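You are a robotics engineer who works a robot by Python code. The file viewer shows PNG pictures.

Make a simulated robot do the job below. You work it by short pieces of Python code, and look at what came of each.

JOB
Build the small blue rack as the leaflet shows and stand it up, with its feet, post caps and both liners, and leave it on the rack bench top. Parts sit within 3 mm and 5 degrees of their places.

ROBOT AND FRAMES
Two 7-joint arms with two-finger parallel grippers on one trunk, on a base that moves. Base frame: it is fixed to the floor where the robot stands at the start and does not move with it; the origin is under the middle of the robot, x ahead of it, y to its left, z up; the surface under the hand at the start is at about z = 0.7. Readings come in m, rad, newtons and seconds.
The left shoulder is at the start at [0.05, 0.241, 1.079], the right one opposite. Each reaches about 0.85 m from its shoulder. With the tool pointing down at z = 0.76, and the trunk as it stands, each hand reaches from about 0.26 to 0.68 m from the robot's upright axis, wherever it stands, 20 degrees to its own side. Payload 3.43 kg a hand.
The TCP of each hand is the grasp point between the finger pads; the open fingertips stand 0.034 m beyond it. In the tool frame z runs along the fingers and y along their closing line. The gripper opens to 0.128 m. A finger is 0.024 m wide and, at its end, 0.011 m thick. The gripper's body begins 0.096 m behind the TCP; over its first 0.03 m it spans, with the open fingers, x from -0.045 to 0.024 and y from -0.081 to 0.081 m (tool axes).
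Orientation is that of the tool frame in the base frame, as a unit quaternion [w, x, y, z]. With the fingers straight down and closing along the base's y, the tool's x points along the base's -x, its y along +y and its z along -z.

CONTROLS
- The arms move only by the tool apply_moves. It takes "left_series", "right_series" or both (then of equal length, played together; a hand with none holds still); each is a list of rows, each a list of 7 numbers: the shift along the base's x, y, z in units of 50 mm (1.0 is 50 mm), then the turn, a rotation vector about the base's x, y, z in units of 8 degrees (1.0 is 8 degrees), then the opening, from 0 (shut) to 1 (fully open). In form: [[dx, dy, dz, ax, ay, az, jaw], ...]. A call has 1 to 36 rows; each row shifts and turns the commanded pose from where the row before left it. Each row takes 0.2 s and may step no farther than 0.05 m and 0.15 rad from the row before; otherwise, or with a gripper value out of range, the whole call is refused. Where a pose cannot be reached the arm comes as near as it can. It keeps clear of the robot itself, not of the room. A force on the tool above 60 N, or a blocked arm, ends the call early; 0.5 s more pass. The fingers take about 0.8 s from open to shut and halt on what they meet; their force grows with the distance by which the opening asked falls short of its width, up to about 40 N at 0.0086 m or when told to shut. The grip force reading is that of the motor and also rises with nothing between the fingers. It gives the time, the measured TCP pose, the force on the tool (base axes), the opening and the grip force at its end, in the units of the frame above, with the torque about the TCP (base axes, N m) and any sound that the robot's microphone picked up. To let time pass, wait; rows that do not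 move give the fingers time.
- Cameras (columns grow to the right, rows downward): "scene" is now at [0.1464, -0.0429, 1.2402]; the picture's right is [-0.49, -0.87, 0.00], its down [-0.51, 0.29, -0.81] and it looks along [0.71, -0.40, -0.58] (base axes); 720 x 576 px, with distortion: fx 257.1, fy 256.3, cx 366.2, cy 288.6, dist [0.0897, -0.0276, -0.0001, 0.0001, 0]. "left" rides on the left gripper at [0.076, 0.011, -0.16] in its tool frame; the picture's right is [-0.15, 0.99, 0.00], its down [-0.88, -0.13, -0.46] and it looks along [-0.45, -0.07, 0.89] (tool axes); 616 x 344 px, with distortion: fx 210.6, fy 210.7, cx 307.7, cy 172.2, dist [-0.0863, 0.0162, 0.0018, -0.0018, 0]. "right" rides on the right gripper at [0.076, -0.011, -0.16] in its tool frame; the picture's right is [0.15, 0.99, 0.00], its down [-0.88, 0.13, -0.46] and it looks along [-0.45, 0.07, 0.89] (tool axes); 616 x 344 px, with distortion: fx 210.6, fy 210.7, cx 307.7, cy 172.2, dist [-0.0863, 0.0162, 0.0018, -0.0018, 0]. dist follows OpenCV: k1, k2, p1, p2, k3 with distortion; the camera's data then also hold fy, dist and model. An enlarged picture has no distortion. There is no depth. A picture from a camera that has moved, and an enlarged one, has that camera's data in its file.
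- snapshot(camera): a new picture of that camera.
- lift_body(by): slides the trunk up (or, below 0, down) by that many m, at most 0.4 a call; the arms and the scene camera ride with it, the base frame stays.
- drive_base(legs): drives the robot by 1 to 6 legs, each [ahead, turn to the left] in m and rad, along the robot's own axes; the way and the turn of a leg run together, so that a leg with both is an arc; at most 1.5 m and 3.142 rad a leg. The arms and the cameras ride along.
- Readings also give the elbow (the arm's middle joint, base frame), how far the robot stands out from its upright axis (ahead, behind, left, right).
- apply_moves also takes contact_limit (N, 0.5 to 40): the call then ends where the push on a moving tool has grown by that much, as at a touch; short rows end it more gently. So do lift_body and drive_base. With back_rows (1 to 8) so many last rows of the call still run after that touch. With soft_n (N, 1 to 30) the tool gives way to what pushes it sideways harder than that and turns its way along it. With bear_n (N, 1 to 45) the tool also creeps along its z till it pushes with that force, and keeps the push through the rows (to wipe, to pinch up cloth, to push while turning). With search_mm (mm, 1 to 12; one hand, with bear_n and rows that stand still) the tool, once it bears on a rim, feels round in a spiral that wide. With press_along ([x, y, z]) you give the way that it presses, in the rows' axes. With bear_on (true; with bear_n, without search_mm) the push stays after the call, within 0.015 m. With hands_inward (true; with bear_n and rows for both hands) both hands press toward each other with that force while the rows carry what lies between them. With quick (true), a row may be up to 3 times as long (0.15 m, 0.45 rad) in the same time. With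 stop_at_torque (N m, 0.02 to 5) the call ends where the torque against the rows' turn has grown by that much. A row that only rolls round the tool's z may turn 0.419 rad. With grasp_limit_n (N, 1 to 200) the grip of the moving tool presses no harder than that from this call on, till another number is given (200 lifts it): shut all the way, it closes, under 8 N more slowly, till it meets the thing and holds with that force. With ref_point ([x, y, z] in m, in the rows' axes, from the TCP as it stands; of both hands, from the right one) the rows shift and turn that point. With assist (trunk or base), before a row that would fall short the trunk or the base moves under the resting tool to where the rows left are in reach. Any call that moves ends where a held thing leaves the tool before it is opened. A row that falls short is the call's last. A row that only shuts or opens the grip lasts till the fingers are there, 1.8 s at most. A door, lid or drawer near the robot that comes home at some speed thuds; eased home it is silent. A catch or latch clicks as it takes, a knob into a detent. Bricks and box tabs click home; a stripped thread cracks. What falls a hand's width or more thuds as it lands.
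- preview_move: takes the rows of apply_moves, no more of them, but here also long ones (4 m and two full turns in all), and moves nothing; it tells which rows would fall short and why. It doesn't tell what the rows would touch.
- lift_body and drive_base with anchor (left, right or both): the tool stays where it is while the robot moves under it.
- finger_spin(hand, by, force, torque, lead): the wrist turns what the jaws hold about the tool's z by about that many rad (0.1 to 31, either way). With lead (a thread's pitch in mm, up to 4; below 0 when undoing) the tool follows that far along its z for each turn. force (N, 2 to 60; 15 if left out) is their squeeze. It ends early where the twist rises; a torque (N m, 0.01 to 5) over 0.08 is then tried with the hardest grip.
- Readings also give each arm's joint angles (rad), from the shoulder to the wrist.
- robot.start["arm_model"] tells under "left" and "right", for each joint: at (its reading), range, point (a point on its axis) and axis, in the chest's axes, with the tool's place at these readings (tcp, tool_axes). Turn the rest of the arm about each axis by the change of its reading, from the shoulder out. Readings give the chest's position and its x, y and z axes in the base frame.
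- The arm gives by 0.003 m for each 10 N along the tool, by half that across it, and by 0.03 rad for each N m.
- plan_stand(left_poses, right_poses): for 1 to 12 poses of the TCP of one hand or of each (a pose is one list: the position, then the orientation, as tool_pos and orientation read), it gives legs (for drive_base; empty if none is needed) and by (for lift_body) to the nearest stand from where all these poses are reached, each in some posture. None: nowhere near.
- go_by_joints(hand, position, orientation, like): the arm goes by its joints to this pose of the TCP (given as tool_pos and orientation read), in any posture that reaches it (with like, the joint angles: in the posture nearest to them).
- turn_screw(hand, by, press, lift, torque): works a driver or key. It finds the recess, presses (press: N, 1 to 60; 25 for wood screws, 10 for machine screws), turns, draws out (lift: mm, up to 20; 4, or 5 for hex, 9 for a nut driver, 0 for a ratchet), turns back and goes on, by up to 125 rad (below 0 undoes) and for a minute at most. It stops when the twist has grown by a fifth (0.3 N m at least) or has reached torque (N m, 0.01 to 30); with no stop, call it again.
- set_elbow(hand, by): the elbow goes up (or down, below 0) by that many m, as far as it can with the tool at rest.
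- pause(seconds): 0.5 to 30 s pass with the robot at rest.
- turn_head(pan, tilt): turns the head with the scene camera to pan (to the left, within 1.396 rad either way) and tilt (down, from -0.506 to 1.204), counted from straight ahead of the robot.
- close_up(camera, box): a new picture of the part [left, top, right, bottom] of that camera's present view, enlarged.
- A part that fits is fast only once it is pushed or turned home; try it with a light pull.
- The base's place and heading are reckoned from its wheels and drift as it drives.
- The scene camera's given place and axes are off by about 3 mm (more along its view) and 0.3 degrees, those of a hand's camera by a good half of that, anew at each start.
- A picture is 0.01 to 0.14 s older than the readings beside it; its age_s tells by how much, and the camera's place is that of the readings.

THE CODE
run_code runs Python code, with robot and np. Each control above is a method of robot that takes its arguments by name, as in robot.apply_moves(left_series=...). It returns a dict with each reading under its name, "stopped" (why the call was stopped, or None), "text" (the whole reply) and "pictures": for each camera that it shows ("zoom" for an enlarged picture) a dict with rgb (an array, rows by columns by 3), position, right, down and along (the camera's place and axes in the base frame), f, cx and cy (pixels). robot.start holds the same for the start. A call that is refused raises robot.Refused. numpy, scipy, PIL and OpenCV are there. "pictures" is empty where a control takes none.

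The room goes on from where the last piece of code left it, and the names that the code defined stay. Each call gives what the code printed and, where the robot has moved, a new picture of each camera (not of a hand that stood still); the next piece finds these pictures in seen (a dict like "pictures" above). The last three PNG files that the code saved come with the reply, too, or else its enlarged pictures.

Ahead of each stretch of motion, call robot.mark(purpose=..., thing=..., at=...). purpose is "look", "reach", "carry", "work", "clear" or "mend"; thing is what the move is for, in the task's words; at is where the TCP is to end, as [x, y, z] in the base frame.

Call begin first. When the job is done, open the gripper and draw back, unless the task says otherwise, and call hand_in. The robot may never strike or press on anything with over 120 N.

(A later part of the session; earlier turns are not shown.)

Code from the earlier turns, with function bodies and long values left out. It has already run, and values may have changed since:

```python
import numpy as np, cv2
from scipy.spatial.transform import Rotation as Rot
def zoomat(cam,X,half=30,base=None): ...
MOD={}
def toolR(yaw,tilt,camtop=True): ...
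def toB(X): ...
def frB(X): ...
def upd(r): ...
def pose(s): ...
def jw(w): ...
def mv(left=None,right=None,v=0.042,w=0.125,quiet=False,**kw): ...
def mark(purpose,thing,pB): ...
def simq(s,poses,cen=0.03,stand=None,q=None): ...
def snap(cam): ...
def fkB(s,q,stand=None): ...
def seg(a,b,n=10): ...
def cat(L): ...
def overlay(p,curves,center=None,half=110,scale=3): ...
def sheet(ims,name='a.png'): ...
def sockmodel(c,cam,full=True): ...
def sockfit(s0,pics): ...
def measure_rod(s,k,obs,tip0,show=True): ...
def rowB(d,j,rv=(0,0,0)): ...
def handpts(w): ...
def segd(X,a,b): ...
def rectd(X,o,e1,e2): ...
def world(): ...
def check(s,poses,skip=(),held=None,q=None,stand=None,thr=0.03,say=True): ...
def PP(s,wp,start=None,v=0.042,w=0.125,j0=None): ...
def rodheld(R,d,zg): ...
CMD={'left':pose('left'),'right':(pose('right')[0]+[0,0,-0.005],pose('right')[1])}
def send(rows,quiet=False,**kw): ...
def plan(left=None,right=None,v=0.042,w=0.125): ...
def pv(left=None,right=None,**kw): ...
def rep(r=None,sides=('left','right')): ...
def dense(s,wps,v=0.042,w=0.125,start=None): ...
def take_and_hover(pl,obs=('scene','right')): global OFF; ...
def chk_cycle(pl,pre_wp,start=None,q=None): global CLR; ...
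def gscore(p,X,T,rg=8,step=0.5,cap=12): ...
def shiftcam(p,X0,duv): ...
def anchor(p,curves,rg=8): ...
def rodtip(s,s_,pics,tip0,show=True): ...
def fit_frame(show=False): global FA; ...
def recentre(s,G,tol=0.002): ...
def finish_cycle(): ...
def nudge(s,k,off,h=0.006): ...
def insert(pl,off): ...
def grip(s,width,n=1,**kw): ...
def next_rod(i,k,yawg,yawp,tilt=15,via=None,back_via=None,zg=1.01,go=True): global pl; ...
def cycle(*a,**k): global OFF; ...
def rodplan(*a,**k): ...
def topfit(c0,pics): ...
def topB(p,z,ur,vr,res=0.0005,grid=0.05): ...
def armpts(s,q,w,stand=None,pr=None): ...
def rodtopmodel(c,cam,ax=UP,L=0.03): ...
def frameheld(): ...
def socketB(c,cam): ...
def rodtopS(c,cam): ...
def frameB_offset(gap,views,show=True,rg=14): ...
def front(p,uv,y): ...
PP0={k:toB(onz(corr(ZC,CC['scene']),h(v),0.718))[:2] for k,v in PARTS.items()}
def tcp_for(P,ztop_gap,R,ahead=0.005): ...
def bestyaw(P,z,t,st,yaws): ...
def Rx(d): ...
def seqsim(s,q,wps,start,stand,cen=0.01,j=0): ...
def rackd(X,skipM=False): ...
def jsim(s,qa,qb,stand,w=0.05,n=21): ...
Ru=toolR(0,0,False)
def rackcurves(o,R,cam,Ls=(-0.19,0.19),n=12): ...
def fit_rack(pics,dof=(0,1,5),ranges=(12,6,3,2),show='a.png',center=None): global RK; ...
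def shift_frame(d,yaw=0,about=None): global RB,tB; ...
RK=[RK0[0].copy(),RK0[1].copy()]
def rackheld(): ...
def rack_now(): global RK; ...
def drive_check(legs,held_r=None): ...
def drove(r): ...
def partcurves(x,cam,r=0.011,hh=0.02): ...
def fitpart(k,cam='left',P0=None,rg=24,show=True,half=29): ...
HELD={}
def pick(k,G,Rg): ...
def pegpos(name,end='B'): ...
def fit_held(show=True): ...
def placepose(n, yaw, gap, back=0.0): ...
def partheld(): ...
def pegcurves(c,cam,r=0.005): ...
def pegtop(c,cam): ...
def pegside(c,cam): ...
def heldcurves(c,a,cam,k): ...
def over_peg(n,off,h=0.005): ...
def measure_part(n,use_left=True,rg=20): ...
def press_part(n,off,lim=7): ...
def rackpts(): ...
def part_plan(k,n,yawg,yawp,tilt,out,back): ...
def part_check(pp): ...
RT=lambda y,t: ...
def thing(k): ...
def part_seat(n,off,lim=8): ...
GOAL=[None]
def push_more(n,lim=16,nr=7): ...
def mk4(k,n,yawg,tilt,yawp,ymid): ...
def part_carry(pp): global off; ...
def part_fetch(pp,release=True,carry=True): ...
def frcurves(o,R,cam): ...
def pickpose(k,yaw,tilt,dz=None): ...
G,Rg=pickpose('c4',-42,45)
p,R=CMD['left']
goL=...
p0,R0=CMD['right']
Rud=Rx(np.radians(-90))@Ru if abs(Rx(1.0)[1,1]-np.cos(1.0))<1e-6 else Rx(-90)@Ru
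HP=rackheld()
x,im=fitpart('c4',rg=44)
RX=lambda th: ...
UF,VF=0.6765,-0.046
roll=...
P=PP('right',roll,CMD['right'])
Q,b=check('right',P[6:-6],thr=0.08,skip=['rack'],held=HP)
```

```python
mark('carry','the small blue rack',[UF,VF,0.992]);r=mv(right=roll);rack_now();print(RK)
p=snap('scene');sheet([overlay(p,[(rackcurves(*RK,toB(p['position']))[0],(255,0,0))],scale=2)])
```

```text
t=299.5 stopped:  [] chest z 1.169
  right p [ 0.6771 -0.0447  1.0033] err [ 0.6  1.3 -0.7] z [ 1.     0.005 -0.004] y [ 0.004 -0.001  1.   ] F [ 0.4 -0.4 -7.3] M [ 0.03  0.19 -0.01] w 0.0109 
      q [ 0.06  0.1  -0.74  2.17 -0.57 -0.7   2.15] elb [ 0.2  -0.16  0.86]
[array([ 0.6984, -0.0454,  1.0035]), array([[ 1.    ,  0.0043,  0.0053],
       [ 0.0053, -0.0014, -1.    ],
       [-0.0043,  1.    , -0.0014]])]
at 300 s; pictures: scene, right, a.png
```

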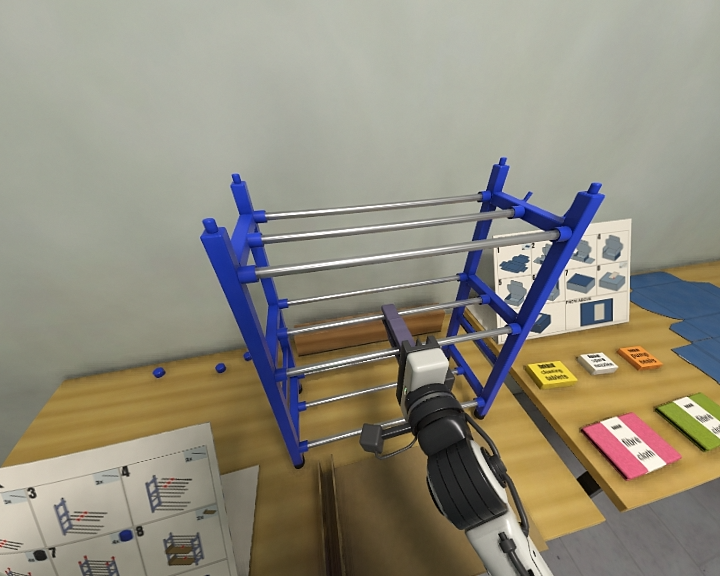

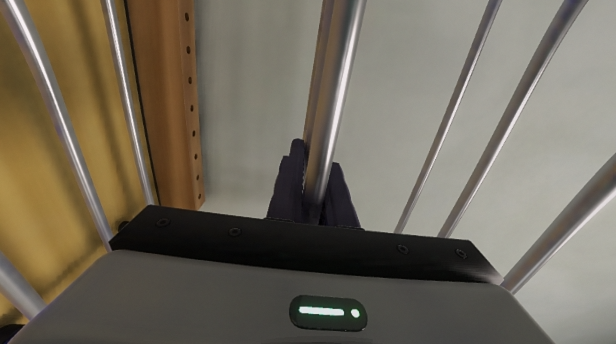

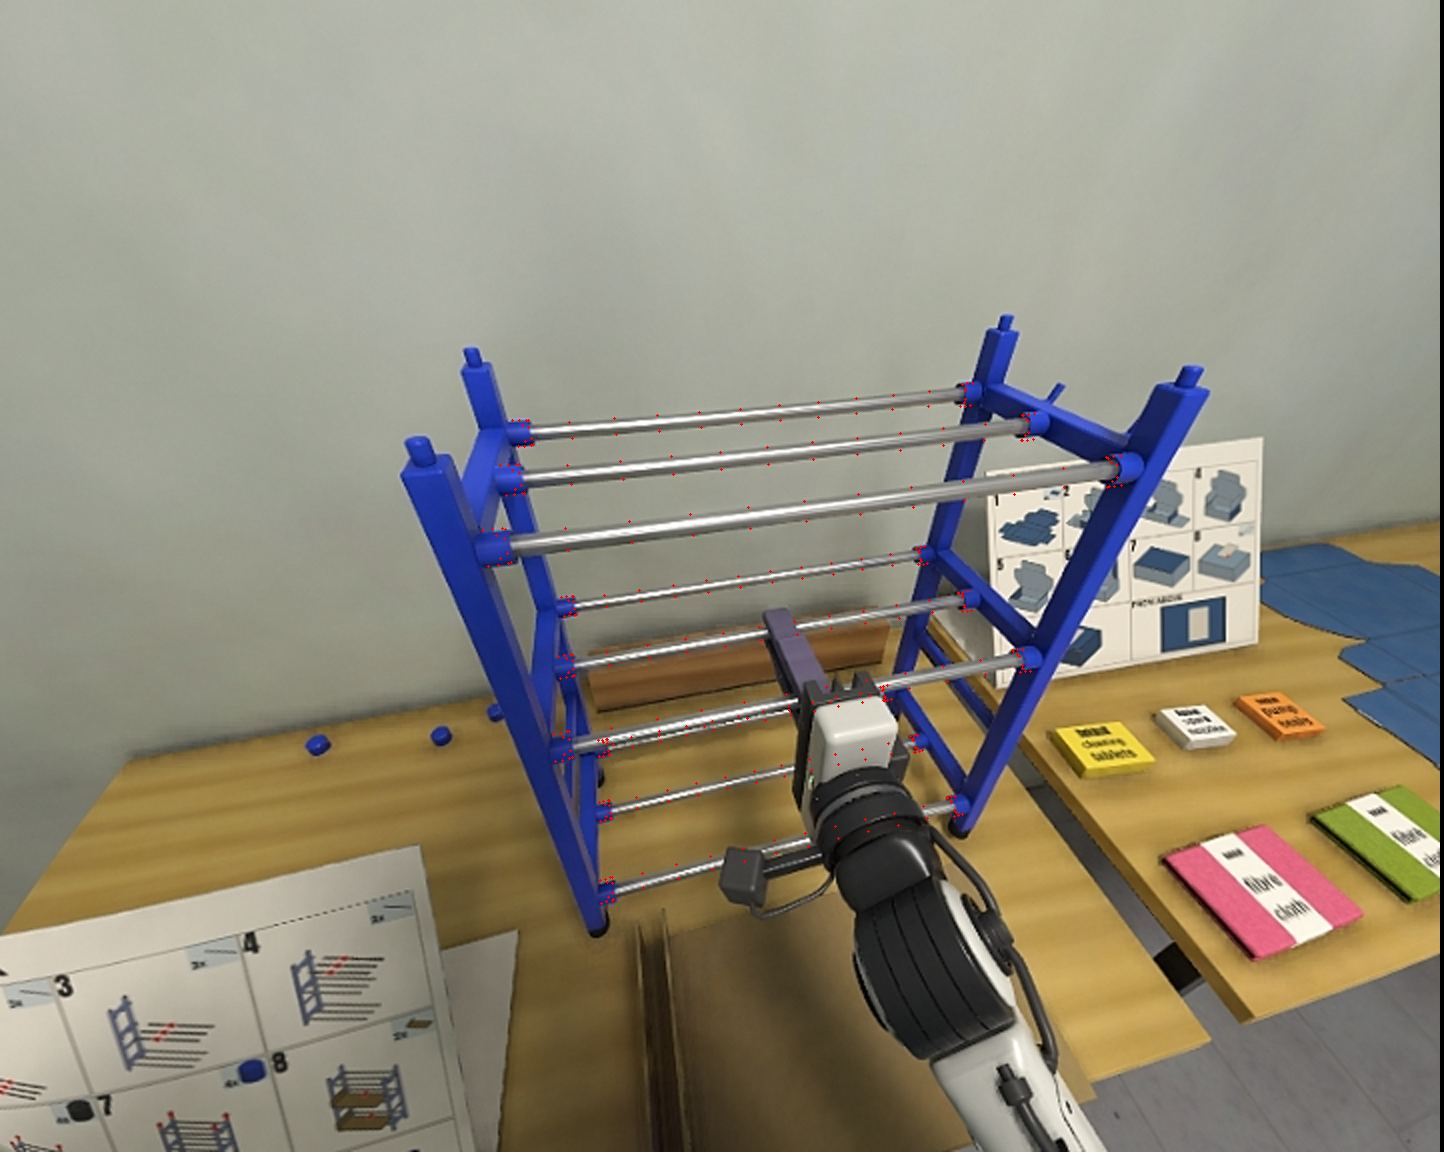

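```python
c0_=CMD['right']
r=send({'right_series':[rowB([0,0,-0.003],0)]*7},contact_limit=7)
rack_now();print(RK)
```

```text
t=301.6 stopped: stopped in row 7 (right hand): the force on the tool changed by as much as was asked; the commanded  [] chest z 1.170
  right p [ 0.6766 -0.0462  0.9918] err [0. 0. 0.] z [1.    0.003 0.   ] y [0. 0. 1.] F [-0.4  0.3 -2.2] M [-0.    0.01 -0.03] w 0.0109 
      q [ 0.04  0.12 -0.75  2.14 -0.63 -0.66  2.21] elb [ 0.19 -0.16  0.86]
[array([ 0.6979, -0.0469,  0.9921]), array([[ 1.    ,  0.    ,  0.0033],
       [ 0.0033,  0.    , -1.    ],
       [ 0.    ,  1.    ,  0.    ]])]
at 302 s; pictures: scene, right
```

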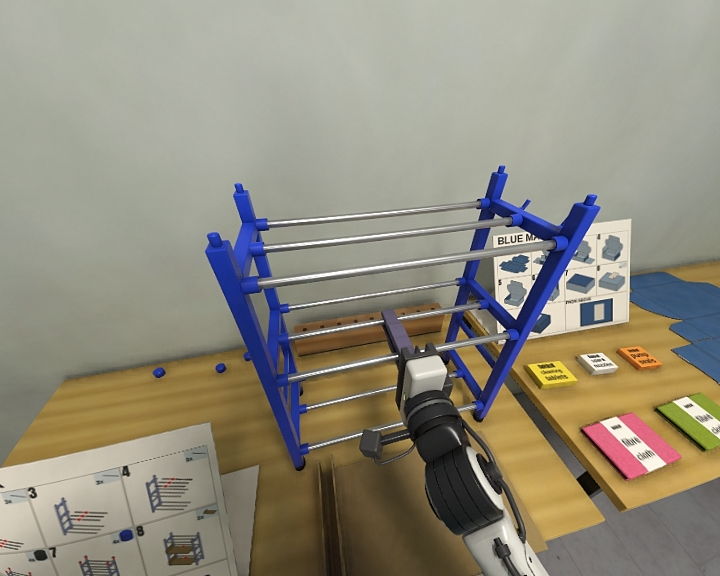

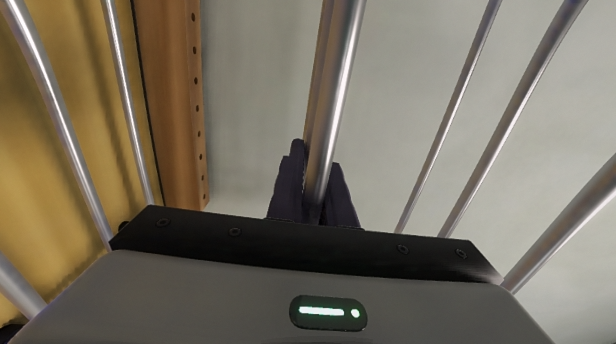

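```python
PEG={n:pegpos(n,'T') for n in('NL','FL','FR','NR')};print(PEG)
G,Rg=pickpose('c4',-42,45);e=pose('left')[0]-CMD['left'][0]
mark('reach',thing('c4'),G);print(thing('c4'),pick('c4',G-e*[0.5,0.5,1],Rg));im2=fit_held();sheet([cv2.resize(im2,None,fx=2,fy=2)]);print(HELD)
print('finger corner above mouth mm',1000*(np.array([-0.012,0,0.034])-HELD['vis'])@HELD['ax'])
```

```text
{'NL': array([0.6153, 0.1614, 1.2281]), 'FL': array([0.7792, 0.1619, 1.2281]), 'FR': array([ 0.7806, -0.2551,  1.2281]), 'NR': array([ 0.6166, -0.2556,  1.2281])}
t=303.9 stopped:  [] chest z 1.170
  left p [0.5982 0.717  0.7365] err [ 1.6 -0.1  1.1] z [ 0.523 -0.473 -0.709] y [-0.671 -0.742  0.   ] F [-0.2 -0.2  0.4] M [-0.01 -0.03  0.  ] w 0.022 
      q [ 2.48  2.33 -2.12  0.7  -1.33  1.46 -1.9 ] elb [0.33 0.58 1.  ]
  part in tool [-12.2  -0.5  39.4]
post cap True
  held part seen at [-11.2   0.8  40.3]
{'k': 'c4', 'loc': array([-0.0122,  0.    ,  0.0394]), 'ax': array([ 0.7054,  0.    , -0.7088]), 'vis': array([-0.0112,  0.0008,  0.0403]), 'bias': array([ 0.0022, -0.0004,  0.0017])}
finger corner above mouth mm 3.9354704026798824
at 304 s; pictures: scene, left, a.png
```

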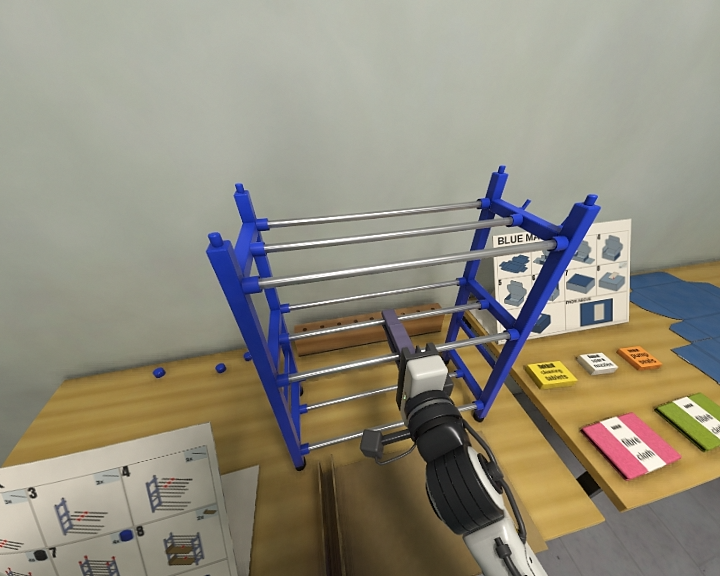

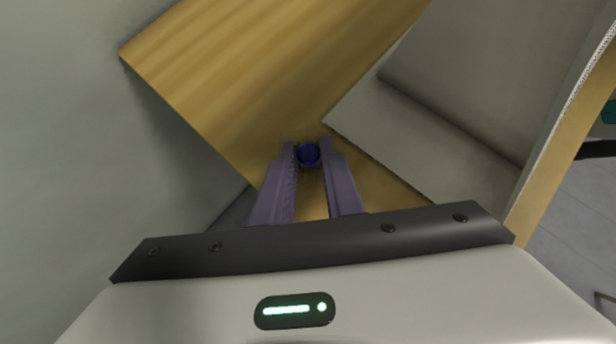

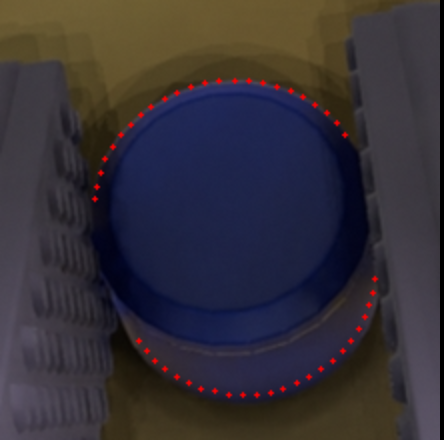

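```python
pp=mk4('c4','FR',-42,45,-58,-22);Rp=pp['Rp'];f=pp['f']
H=PEG['FR']+[0,0,0.013]-0.040*f-Rp@HELD['vis'];G=pp['G']
car1=[dict(p=G+[0,0,0.07],R=Rg,r=0.04),dict(p=[G[0]+0.005,0.75,1.02],R=RT(-42,45),r=0.06),dict(p=[0.72,0.58,1.15],R=RT(-22,45),r=0.08),dict(p=[0.72,0.27,1.325],R=RT(-50,45),r=0.06),dict(p=[0.73,0.02,1.325],R=Rp)]
car2=[dict(p=H-0.03*f+[0,0,0.025],R=Rp,r=0.03),dict(p=H,v=0.022)]
P=PP('left',car1,CMD['left']);Q,b=check('left',P,thr=0.06,skip=['bench'],held=np.array([np.r_[HELD['vis'],0.012]]));print(pv(left=car1+car2+[dict(p=H+0.04*f-[0,0,0.04])]),len(P)//2)
if min(v[0] for v in b.values())>0.01:
    mark('carry',thing('c4'),H+0.04*f-[0,0,0.024]);r=mv(left=car1)
```

```text
left 58 rows; q [ 1.96  0.58 -1.    1.57 -1.55  1.63  0.45] m 0.01 err 0.000 {'leaflet': (0.031, 'hand', 0), 'rack': (0.057, 'held', 48)}
ok 29
t=310.1 stopped:  [] chest z 1.170
  left p [0.7296 0.0183 1.3273] err [-0.4 -1.7  2.3] z [ 0.373 -0.603 -0.705] y [-0.85  -0.527  0.   ] F [-0.   0.7 -0.7] M [ 0.01 -0.01  0.01] w 0.022 
      q [ 1.97  0.58 -1.    1.56 -1.55  1.63  0.44] elb [0.64 0.38 1.28]
at 310 s; pictures: scene, left
```

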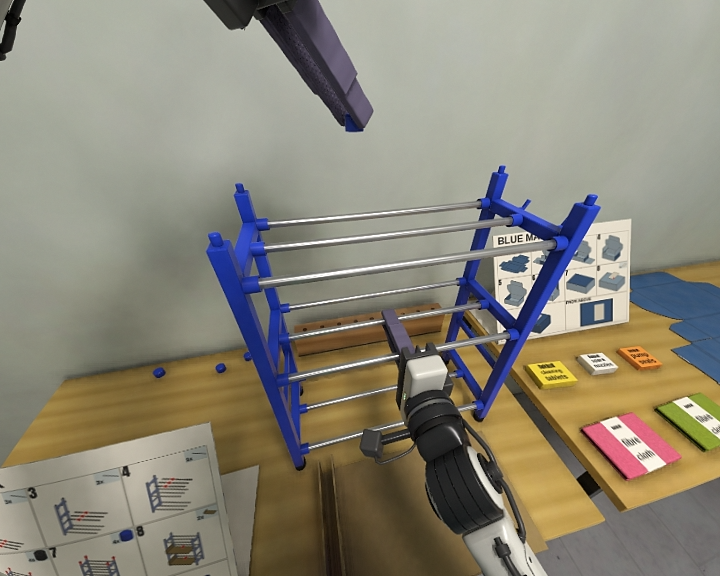

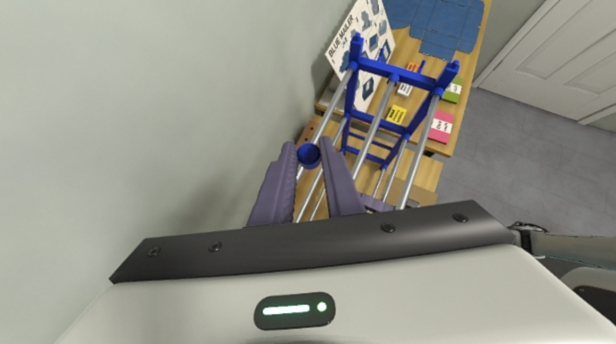

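```python
fin=car2+[dict(p=H+0.04*f-[0,0,0.024])]
P=PP('left',fin,CMD['left'])
for cen in (0.0,0.03,0.1):
    Q,E=simq('left',P,cen=cen);print(cen,Q[-1].round(2),fkB('left',Q[-1])[2][3].round(3),[round(float((rackd(A_[:,:3])-A_[:,3])[-21:].min()),3) for A_ in [armpts('left',q_,0.022)[0] for q_ in Q[::4]]])
print(MOD['left']['rng'].round(2).tolist())
```

```text
0.0 [ 1.93 -0.15 -1.2   0.72 -1.78  1.29  0.27] [0.593 0.157 1.284] [0.138, 0.098, 0.062, 0.031, 0.012]
0.03 [ 1.98 -0.13 -1.32  0.72 -1.65  1.24  0.28] [0.591 0.162 1.295] [0.14, 0.104, 0.072, 0.043, 0.025]
0.1 [ 2.02 -0.13 -1.44  0.72 -1.53  1.19  0.28] [0.588 0.166 1.305] [0.143, 0.116, 0.087, 0.058, 0.038]
[[-1.15, 2.97], [-0.4, 2.57], [-2.57, 2.57], [0.03, 2.51], [-2.86, 2.86], [-2.01, 2.01], [-3.0, 3.0]]
at 310 s; pictures: none, as the robot has not moved
```

```python
r=upd(robot.set_elbow(hand='left',by=0.11));rep(r,['left'])
P=PP('left',fin,CMD['left'])
for cen in (0.0,0.1):
    Q,E=simq('left',P,cen=cen);cl=[round(float((rackd(A_[:,:3])-A_[:,3])[-21:].min()),3) for A_ in [armpts('left',q_,0.022)[0] for q_ in Q[::4]]];print(cen,Q[-1].round(2),fkB('left',Q[-1])[2][3].round(3),cl)
if min(cl)>0.04:
    r=mv(left=car2);off=measure_part('FR')
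```

```text
t=311.8 stopped:  [] chest z 1.169
  left p [0.7305 0.0192 1.3282] err [ 0.5 -0.8  3.2] z [ 0.375 -0.601 -0.706] y [-0.848 -0.529  0.   ] F [ 0.3 -0.7  0.3] M [ 0.02 -0.    0.  ] w 0.022 
      q [ 2.62  0.63 -1.96  1.56 -0.94  1.1   0.26] elb [0.54 0.43 1.39]
0.0 [ 2.22 -0.15 -1.96  0.71 -0.95  1.    0.21] [0.56  0.169 1.347] [0.201, 0.183, 0.156, 0.122, 0.094]
0.1 [ 2.06 -0.12 -1.53  0.71 -1.43  1.15  0.28] [0.584 0.167 1.313] [0.198, 0.166, 0.123, 0.082, 0.052]
t=314.0 stopped:  [] chest z 1.169
  left p [ 0.7513 -0.2029  1.2785] err [2.1 0.5 1. ] z [ 0.372 -0.599 -0.709] y [-0.849 -0.528  0.   ] F [ 0.3 -0.1  0.3] M [-0.01 -0.01  0.01] w 0.022 
      q [ 2.32 -0.01 -1.94  0.94 -0.97  1.    0.29] elb [0.56 0.21 1.37]
  part-peg mm [-19.5  38.9  13.5] corr [-0.3  4.5 -0.4] res px [ 1.  -0.7 -1.7 -0.2]
at 314 s; pictures: scene, left, a.png
```

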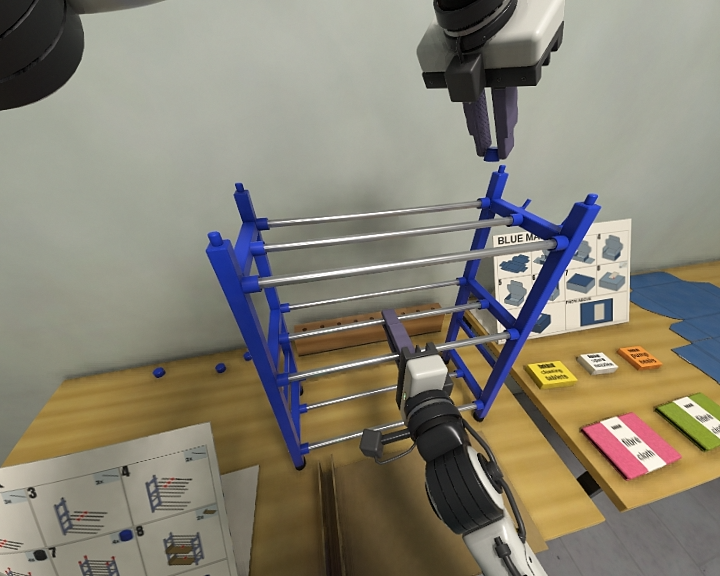

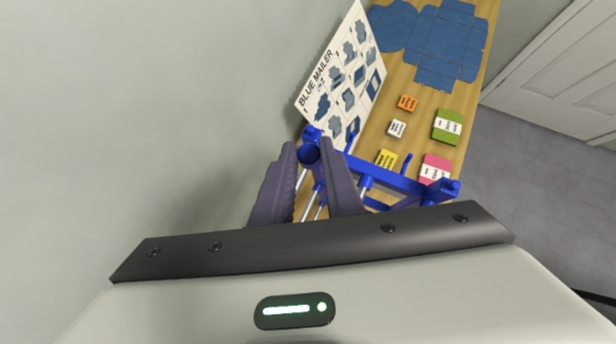

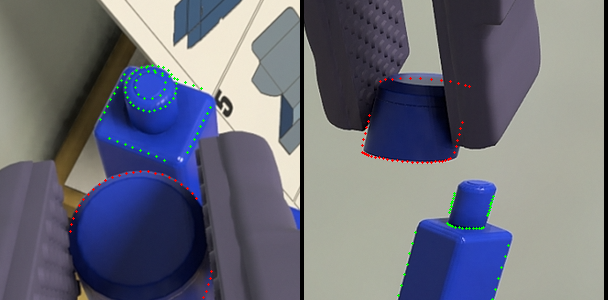

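```python
def showfit(n,name='a.png',x=None):
    pL,RL=pose('left');a=RL@HELD['ax'];c0=pL+RL@HELD['vis'];pg=PEG[n];ims=[];x=HELD['bias'] if x is None else x
    for cam_ in ['left','scene']:
        p=zoomat(cam_,frB((c0+pg)/2),29 if cam_=='left' else 48);cam=toB(p['position']);f_=pegtop if cam_=='left' else pegside
        d,_=gscore(p,*f_(pg,cam),30,0.5,cap=8);q=shiftcam(p,pg,d);cam=toB(q['position']);print(cam_,d,_)
        ims.append(overlay(q,[(f_(pg,cam)[0],(0,255,0)),(heldcurves(c0+x,a,cam,HELD['k'])[0],(255,0,0))],(c0+pg)/2+[0,0,0.004],150 if cam_=='left' else 110,3 if cam_=='left' else 4))
    sheet(ims,name)
showfit('FR')
```

```text
left [ 5.  -9.5] 2.9934208
scene [ 3.5 -3.5] 4.0
at 314 s; pictures: a.png
```

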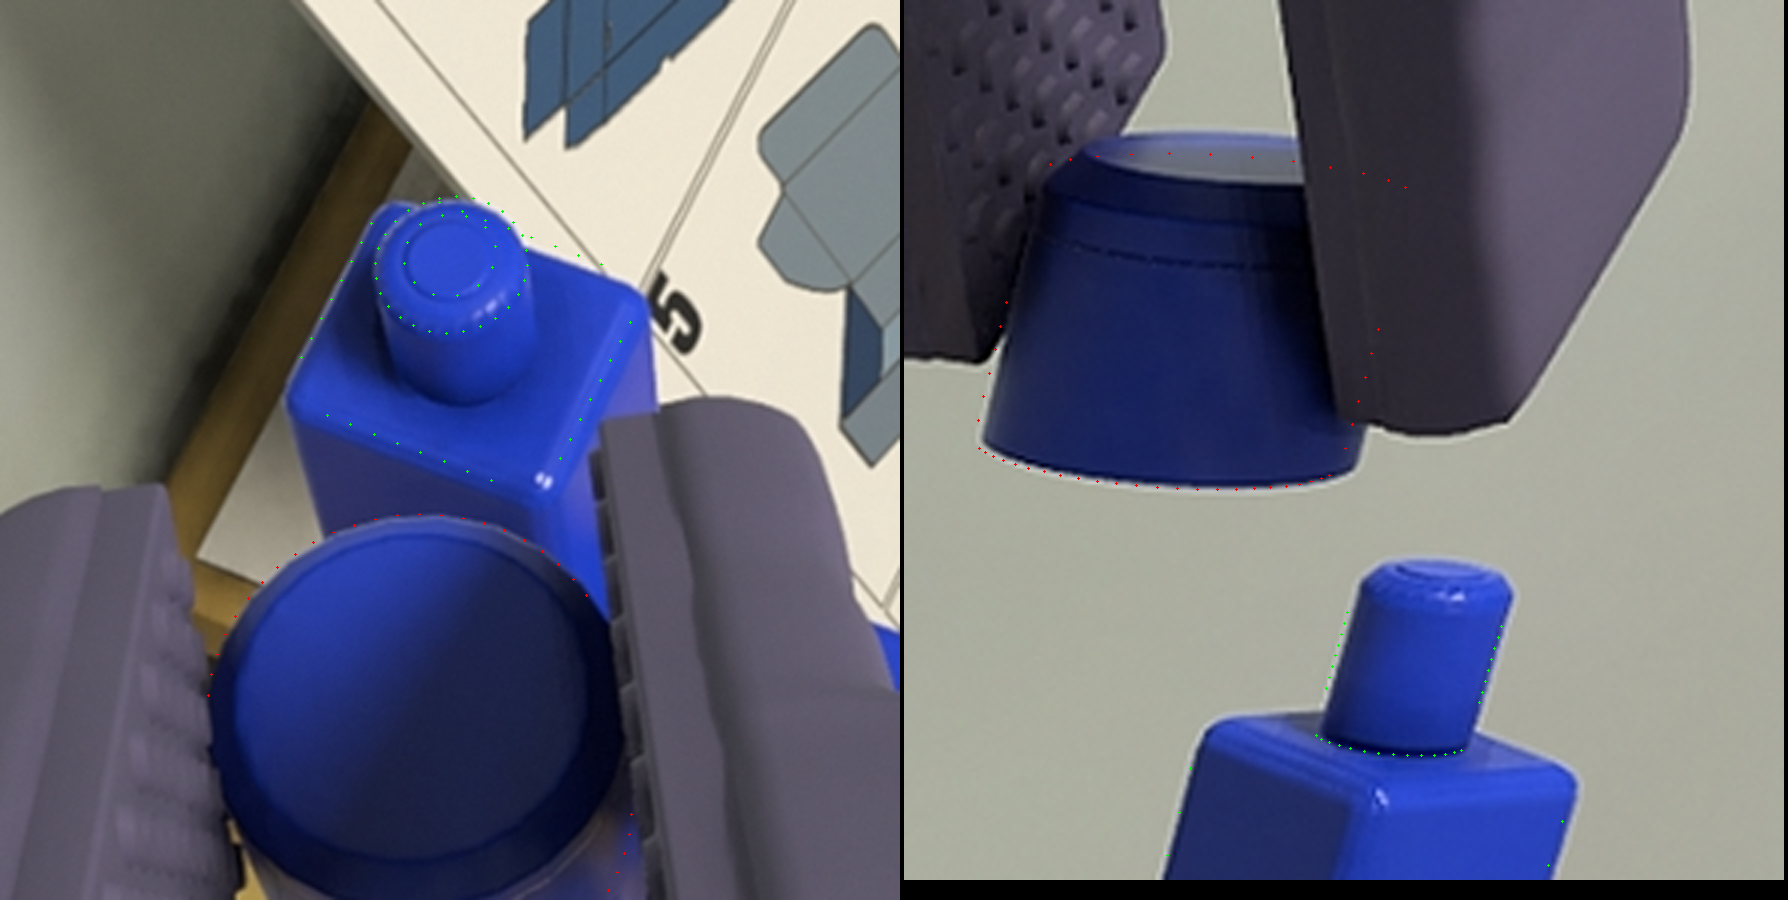

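```python
ok=part_seat('FR',off);print(ok);rep()
```

```text
off mm [0.3 1.6 2.9]
  off mm [ 0.  -1.4  2.2]
  off mm [-1.4 -0.6  1.2]
  part-peg mm [-0.  -1.   3.2] corr [-0.6 -1.4  2. ] res px [-0.  0.]
doubtful
False
  left p [ 0.7714 -0.2413  1.2661] err [ 1.9  0.6 -0.9] z [ 0.37  -0.601 -0.708] y [-0.851 -0.525  0.001] F [-0.   0.1 -0.7] M [ 0.    0.   -0.05] w 0.022 
      q [ 2.2  -0.2  -1.92  0.58 -0.96  1.07  0.15] elb [0.55 0.15 1.34]
  right p [ 0.6765 -0.0456  0.9922] err [-0.2  0.6  0.4] z [1.    0.004 0.001] y [-0.001  0.001  1.   ] F [ 0.1 -0.3 -4.3] M [ 0.04  0.04 -0.02] w 0.0109 
      q [ 0.03  0.1  -0.74  2.14 -0.62 -0.65  2.18] elb [ 0.19 -0.15  0.86]
at 317 s; pictures: scene, left, a.png
```

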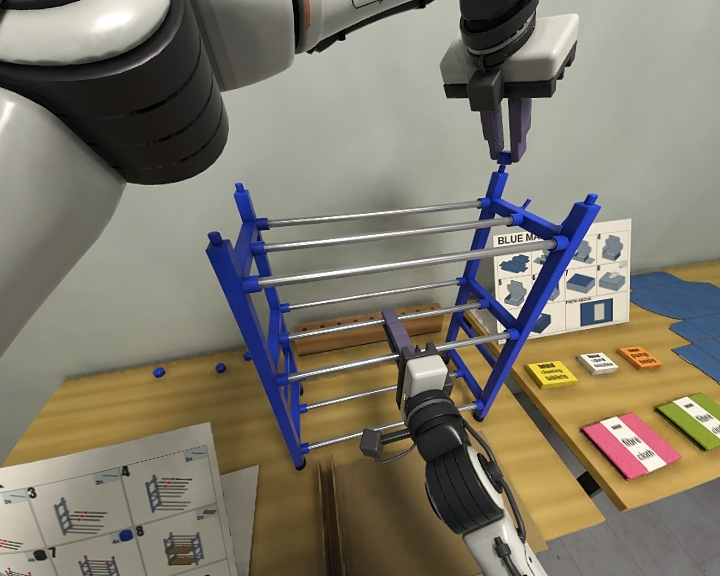

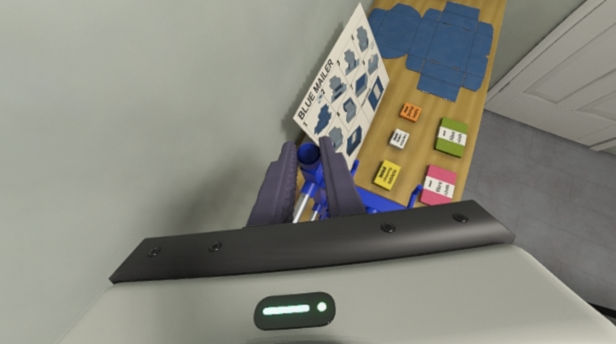

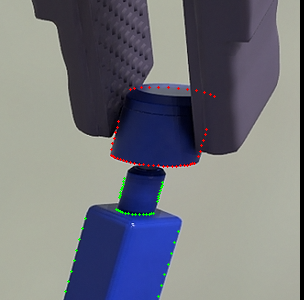

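```python
pL,RL=pose('left');GOAL[0]=pL+RL@HELD['vis']-np.array([-0.001,-0.0008,0.003])
mark('work',thing('c4'),pL-[0,0,0.014])
def push2(n,d=(0,0),lim=15,nr=10):
    c0=CMD['left'];cur=lambda:pose('left')[0]+pose('left')[1]@HELD['vis']-GOAL[0]
    r=send({'left_series':[rowB([d[0],d[1],-0.001],0)]+[rowB([0,0,-0.003],0)]*nr},contact_limit=lim);e=cur();sn='snap' in r['text']
    if r.get('stopped'):CMD['left']=(np.r_[c0[0][:2]+d,pose('left')[0][2]],c0[1])
    print('  end off mm',(e*1000).round(1),'SNAP' if sn else 'no snap')
    p=zoomat('scene',frB(PEG[n]),48);sheet([overlay(p,[],PEG[n],80,3)],'b.png');return sn
push2('FR',(0.0008,0.0008))
```

```text
t=319.5 stopped: stopped in row 11 (left hand): the force on the tool changed by as much as was asked; the commanded  ['heard: snap'] chest z 1.169
  left p [ 0.772  -0.2395  1.2532] err [0. 0. 0.] z [ 0.379 -0.607 -0.698] y [-0.849 -0.529 -0.   ] F [0.1 1.1 2.8] M [-0.05 -0.09 -0.06] w 0.022 
      q [ 2.2  -0.16 -1.93  0.7  -0.98  1.    0.21] elb [0.56 0.17 1.34]
  end off mm [-0.   0.6 -9.6] SNAP
at 320 s; pictures: scene, left, b.png
```

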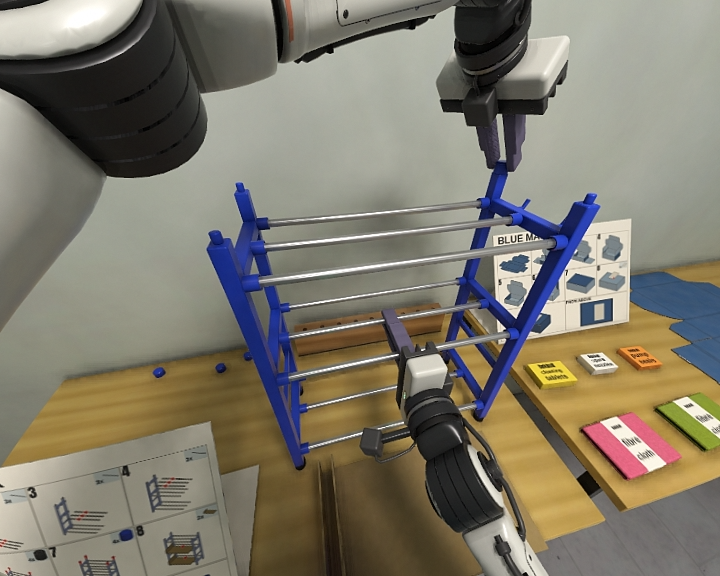

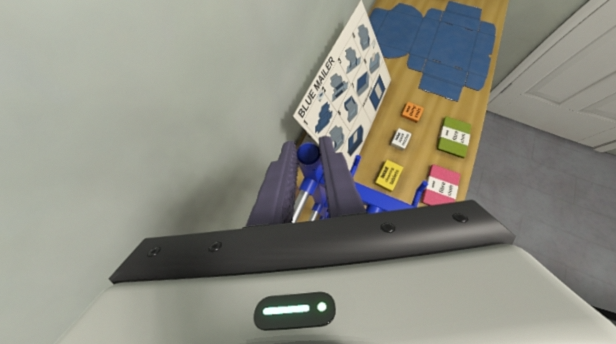

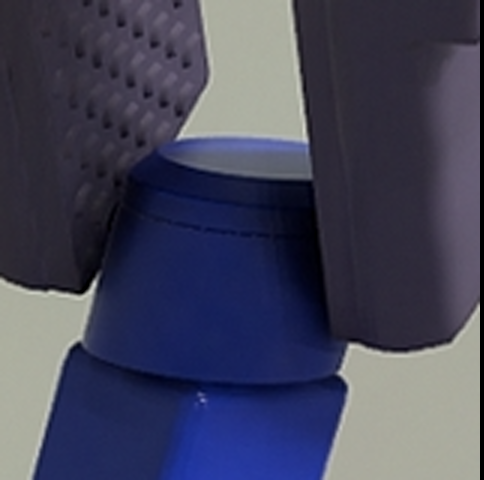

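```python
def part_plan(k,n,yawg,yawp,tilt,out,back,gap=0.028):
    p,R=CMD['left'];G,Rg=pickpose(k,yawg,tilt)
    go=[dict(p=p+[0,0,0.045],j=jw(0.042),r=0.025)]+out+[dict(p=G+[0,0,0.09],R=Rg,r=0.04),dict(p=G+[0,0,0.03],v=0.022)]
    Rp=toolR(yawp,tilt);f=np.array([np.cos(np.radians(yawp)),np.sin(np.radians(yawp)),0]);loc=Rg.T@(np.r_[PP0[k],0.70]-G)
    H=PEG[n]+[0,0,0.014]-gap*f-Rp@loc
    carry=[dict(p=G+[0,0,0.07],R=Rg,r=0.04)]+back+[dict(p=H-0.03*f+[0,0,0.025],R=Rp,r=0.03),dict(p=H,v=0.022)]
    return dict(k=k,n=n,G=G,Rg=Rg,go=go,carry=carry,H=H,Rp=Rp,f=f,loc=loc,yawg=yawg,tilt=tilt)
def mk3(k,n,yawg,yawp,tilt=60,far=True):
    x_,y_=PP0[k];v_=max(y_,0.36)
    out=([dict(p=[0.73,0.16,1.33],R=RT(-48,52),r=0.06)] if far else [])+[dict(p=[0.76,0.35,1.26],R=RT(-30,tilt),r=0.07),dict(p=[0.86,v_,1.0],R=RT(yawg,tilt),r=0.07)]
    back=[dict(p=[0.86,v_,1.0],R=RT(yawg,tilt),r=0.07),dict(p=[0.74,0.33,1.30],R=RT(-40,tilt),r=0.07)]
    return part_plan(k,n,yawg,yawp,tilt,out,back)
for yg in (-15,0,15):
    print(yg);pp=mk3('c3','NR',yg,-65);print(part_check(pp))
```

```text
-15
   left 64 rows; q [ 1.14  1.24 -1.83  0.98 -1.02  0.44 -0.43] m 0.17 err 0.000 {'wall': (0.022, 'hand', 63), 'rack': (0.038, 'hand', 0)}
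     elbow [0.56 0.55 1.12]
   left 61 rows; q [ 2.28 -0.17 -1.42  0.89 -1.23  1.52  0.44] m 0.00 err 0.000 {'wall': (0.025, 'hand', 2), 'rack': (0.035, 'held', 60)}
  preview left hand would fall short: row 32, 33 (row 32: the arm would meet the robot's body; short by 0.023 m and 0.0 rad; the last pose is in reach with the trunk moved by 0.05 m; with assist the robot looks for a place from which the rows are in reach)
False
0
   left 64 rows; q [ 1.21  1.25 -1.9   1.11 -1.57  0.41  0.36] m 0.17 err 0.000 {'wall': (0.029, 'hand', 63), 'rack': (0.038, 'hand', 0)}
     elbow [0.56 0.55 1.12]
   left 61 rows; q [ 2.28 -0.17 -1.42  0.89 -1.23  1.52  0.44] m 0.00 err 0.000 {'wall': (0.029, 'hand', 1), 'rack': (0.035, 'held', 60)}
  preview left hand would fall short: row 32, 33 (row 32: the arm would meet the robot's body; short by 0.023 m and 0.0 rad; the last pose is in reach with the trunk moved by 0.05 m; with assist the robot looks for a place from which the rows are in reach)
False
15
   left 64 rows; q [ 1.22  1.22 -1.89  1.16 -1.94  0.54  0.96] m 0.17 err 0.000 {'wall': (0.022, 'hand', 63), 'rack': (0.038, 'hand', 0)}
     elbow [0.57 0.54 1.12]
   left 61 rows; q [ 2.28 -0.17 -1.42  0.89 -1.23  1.52  0.44] m 0.00 err 0.000 {'wall': (0.025, 'hand', 2), 'rack': (0.035, 'held', 60)}
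  preview left hand would fall short: row 32, 33 (row 32: the arm would meet the robot's body; short by 0.023 m and 0.0 rad; the last pose is in reach with the trunk moved by 0.05 m; with assist the robot looks for a place from which the rows are in reach)
False
at 320 s; pictures: scene
```

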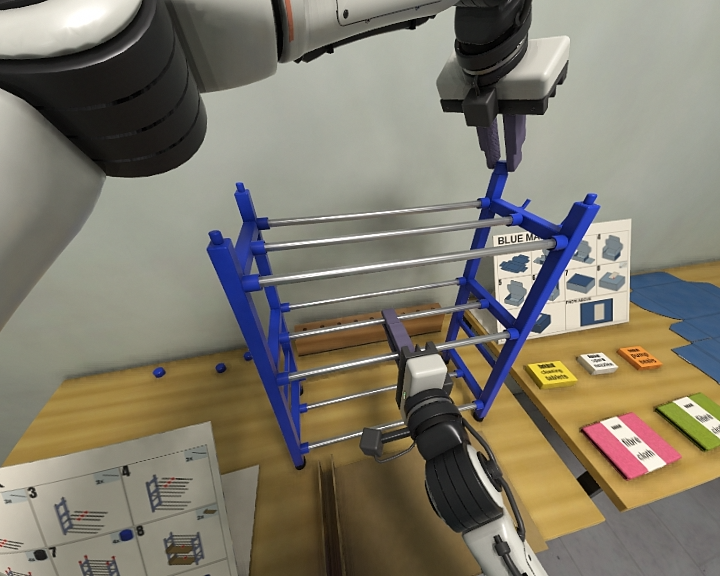

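```python
for tilt in (60,52,45):
  for yp in (-55,-65,-75,-85):
    pp=mk3('c3','NR',0,yp,tilt)
    t=pv(left=pp['go']+[dict(p=pp['G'],r=0)]+pp['carry']+[dict(p=pp['H']+0.028*pp['f']-[0,0,0.04])])
    P=PP('left',pp['go']+[dict(p=pp['G'])],CMD['left'],j0=jw(0.04));Q,b1=check('left',P[2:],say=False)
    P=PP('left',pp['carry']+[dict(p=pp['H']+0.028*pp['f']-[0,0,0.025])],(pp['G'],pp['Rg']),j0=jw(0.022));Q2,E=simq('left',P,q=Q[-1])
    cl=min(float((rackd(A_[:,:3])-A_[:,3])[-21:].min()) for A_ in [armpts('left',q_,0.022)[0] for q_ in Q2[::2]])
    print(tilt,yp,t[:110],Q2[-1].round(2),fkB('left',Q2[-1])[2][3].round(2),'cl %.3f'%cl,'wall',b1['wall'][0],'leaf',b1['leaflet'][0])
```

```text
60 -55 left hand would fall short: row 31, 32, 33 (row 31: the arm would meet the robot's body; short by 0.01 m and 0 [ 2.24 -0.34 -1.51  0.7  -1.29  1.48  0.54] [0.52 0.13 1.35] cl 0.092 wall 0.029 leaf 0.065
60 -65 left hand would fall short: row 32, 33 (row 32: the arm would meet the robot's body; short by 0.023 m and 0.0  [ 2.2  -0.29 -1.47  0.73 -1.26  1.45  0.36] [0.53 0.13 1.34] cl 0.080 wall 0.029 leaf 0.065
60 -75 ok [ 2.17 -0.27 -1.44  0.7  -1.22  1.45  0.16] [0.54 0.14 1.34] cl 0.071 wall 0.029 leaf 0.065
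60 -85 ok [ 2.14 -0.28 -1.41  0.63 -1.18  1.47 -0.07] [0.54 0.13 1.33] cl 0.065 wall 0.029 leaf 0.065
52 -55 ok [ 2.2  -0.19 -1.45  1.04 -1.47  1.36  0.74] [0.55 0.16 1.35] cl 0.073 wall 0.031 leaf 0.046
52 -65 ok [ 2.14 -0.14 -1.41  1.06 -1.44  1.33  0.55] [0.57 0.17 1.34] cl 0.059 wall 0.031 leaf 0.046
52 -75 ok [ 2.09 -0.11 -1.36  1.04 -1.39  1.31  0.33] [0.58 0.18 1.33] cl 0.046 wall 0.031 leaf 0.046
52 -85 ok [ 2.05 -0.1  -1.32  0.98 -1.31  1.32  0.09] [0.59 0.18 1.32] cl 0.036 wall 0.031 leaf 0.046
45 -55 ok [ 2.14 -0.11 -1.41  1.25 -1.65  1.31  0.89] [0.57 0.18 1.34] cl 0.058 wall 0.033 leaf 0.018
45 -65 ok [ 2.07 -0.05 -1.35  1.27 -1.62  1.26  0.69] [0.59 0.19 1.32] cl 0.042 wall 0.033 leaf 0.018
45 -75 ok [ 2.   -0.01 -1.28  1.25 -1.56  1.24  0.45] [0.61 0.2  1.3 ] cl 0.028 wall 0.033 leaf 0.018
45 -85 ok [ 1.94 -0.   -1.23  1.19 -1.47  1.24  0.2 ] [0.61 0.2  1.29] cl 0.016 wall 0.033 leaf 0.018
at 320 s; pictures: scene
```

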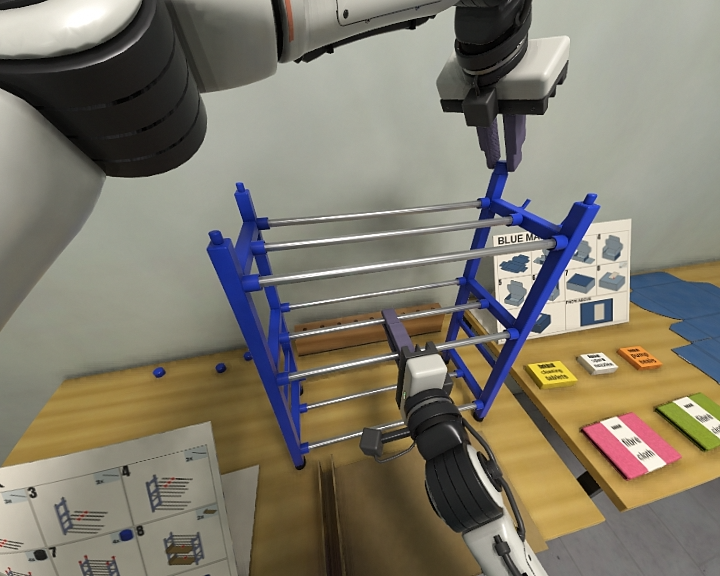

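```python
def mk3(k,n,yawg,yawp,tilt=60,far=True,gap=0.028):
    x_,y_=PP0[k];v_=max(y_,0.36)
    out=([dict(p=[0.73,0.16,1.33],R=RT(-48,52),r=0.06)] if far else [])+[dict(p=[0.76,0.35,1.26],R=RT(-30,tilt),r=0.07),dict(p=[0.86,v_,1.0],R=RT(yawg,tilt),r=0.07)]
    back=[dict(p=[0.86,v_,1.0],R=RT(yawg,tilt),r=0.07),dict(p=[0.74,0.33,1.315],R=RT(-40,tilt),r=0.07)]
    return part_plan(k,n,yawg,yawp,tilt,out,back,gap)
pp=mk3('c3','NR',0,-66,55,gap=0.033)
def armcl(pp):
    P=PP('left',pp['carry']+[dict(p=pp['H']+0.03*pp['f']-[0,0,0.025])],CMD['left']);o=[]
    for cen in (0.0,0.03):
        Q2,E=simq('left',P,cen=cen);o.append(min(float((rackd(A_[:,:3])-A_[:,3])[-21:].min()) for A_ in [armpts('left',q_,0.022)[0] for q_ in Q2[::2]]));print('  elbow',fkB('left',Q2[-1])[2][3].round(2),round(o[-1],3))
    return min(o)
if part_check(pp):
    ok=part_fetch(pp,carry=False);print(ok)
    if ok:print('finger corner above mouth mm',1000*(np.array([-0.012,0,0.034])-HELD['vis'])@HELD['ax']);print(armcl(pp))
```

```text
left 64 rows; q [ 1.2   1.28 -1.95  1.18 -1.82  0.29  0.62] m 0.17 err 0.000 {'wall': (0.03, 'hand', 58), 'rack': (0.038, 'hand', 0)}
     elbow [0.55 0.56 1.12]
   left 61 rows; q [ 2.24 -0.06 -1.36  1.11 -1.33  1.45  0.53] m 0.02 err 0.000 {'wall': (0.03, 'hand', 0), 'rack': (0.039, 'held', 60)}
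  preview ok
t=327.6 stopped:  [] chest z 1.169
  left p [0.9145 0.5256 0.7666] err [ 0.3 -0.7 -1.7] z [ 0.571 -0.001 -0.821] y [-0.006 -1.    -0.003] F [1.3 0.6 0.1] M [ 0.   -0.01  0.03] w 0.0417 
      q [ 1.44  1.32 -2.16  1.26 -1.8   0.32  0.62] elb [0.54 0.56 1.15]
  part [0.9264 0.5258] [ 0.5462 -0.5108]
t=329.5 stopped:  [] chest z 1.171
  left p [0.9156 0.5256 0.7388] err [ 1.  -0.5 -1.3] z [ 0.571  0.002 -0.821] y [-0.004 -1.    -0.005] F [ 0.7 -0.2  0.1] M [ 0.    0.02 -0.01] w 0.0218 
      q [ 1.28  1.26 -2.07  1.17 -1.78  0.26  0.62] elb [0.56 0.55 1.13]
  part in tool [-13.    1.5  38.2]
  held part seen at [-12.8   0.8  38.3]
True
finger corner above mouth mm 4.033568738785077
  elbow [0.56 0.16 1.33] 0.057
  elbow [0.56 0.16 1.34] 0.067
0.05663003853720488
at 330 s; pictures: scene, left, b.png
```

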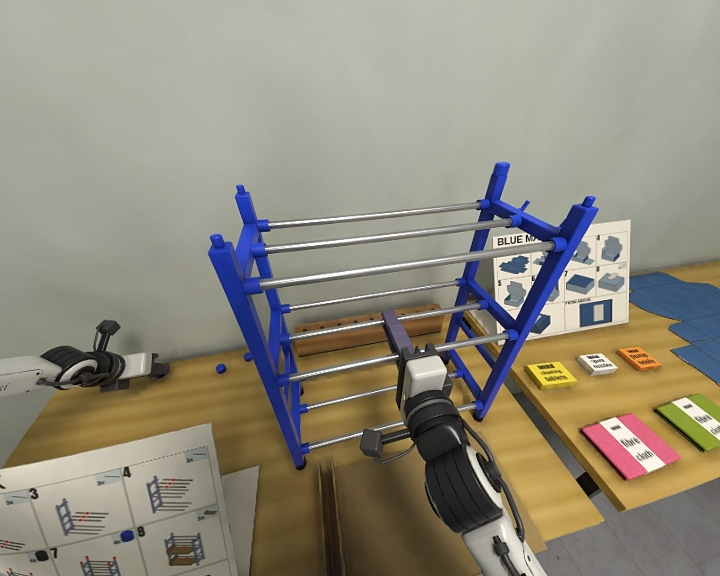

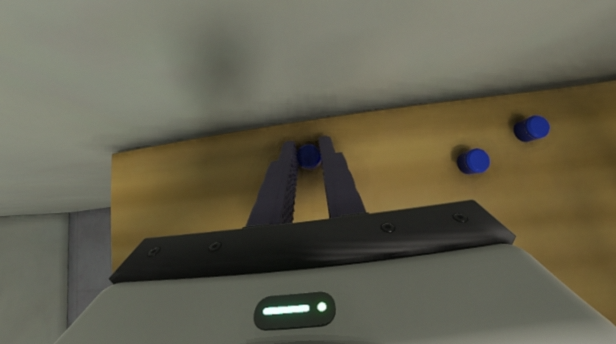

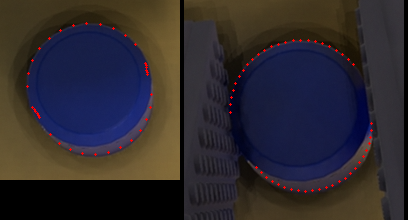

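```python
for k in('c2','c1'):
    x,im=fitpart(k,rg=44);print(k,x,(x-PP0[k])*1000)
    if np.linalg.norm(x-PP0[k])<0.006:PP0[k]=x
print(part_carry(pp));showfit('NR')
```

```text
c2 [0.9011 0.3689] [-1.0313 -4.1349]
c1 [0.9259 0.3014] [-0.9772 -3.5565]
t=336.3 stopped:  [] chest z 1.169
  left p [ 0.6013 -0.2155  1.2794] err [ 2.  -0.8 -1.4] z [ 0.231 -0.524 -0.82 ] y [-0.916 -0.401 -0.002] F [ 0.3 -0.7 -0.1] M [ 0.    0.02 -0.03] w 0.0218 
      q [ 2.17 -0.1  -1.33  1.07 -1.41  1.45  0.52] elb [0.57 0.18 1.35]
  part-peg mm [-11.9  32.2  13. ] corr [-0.4  2.8  0.4] res px [ 0.5 -0.2 -0.4 -0.2]
True
left [ -3. -16.] 3.0993721
scene [ 9.5 -8.5] 4.0
at 336 s; pictures: scene, left, a.png
```

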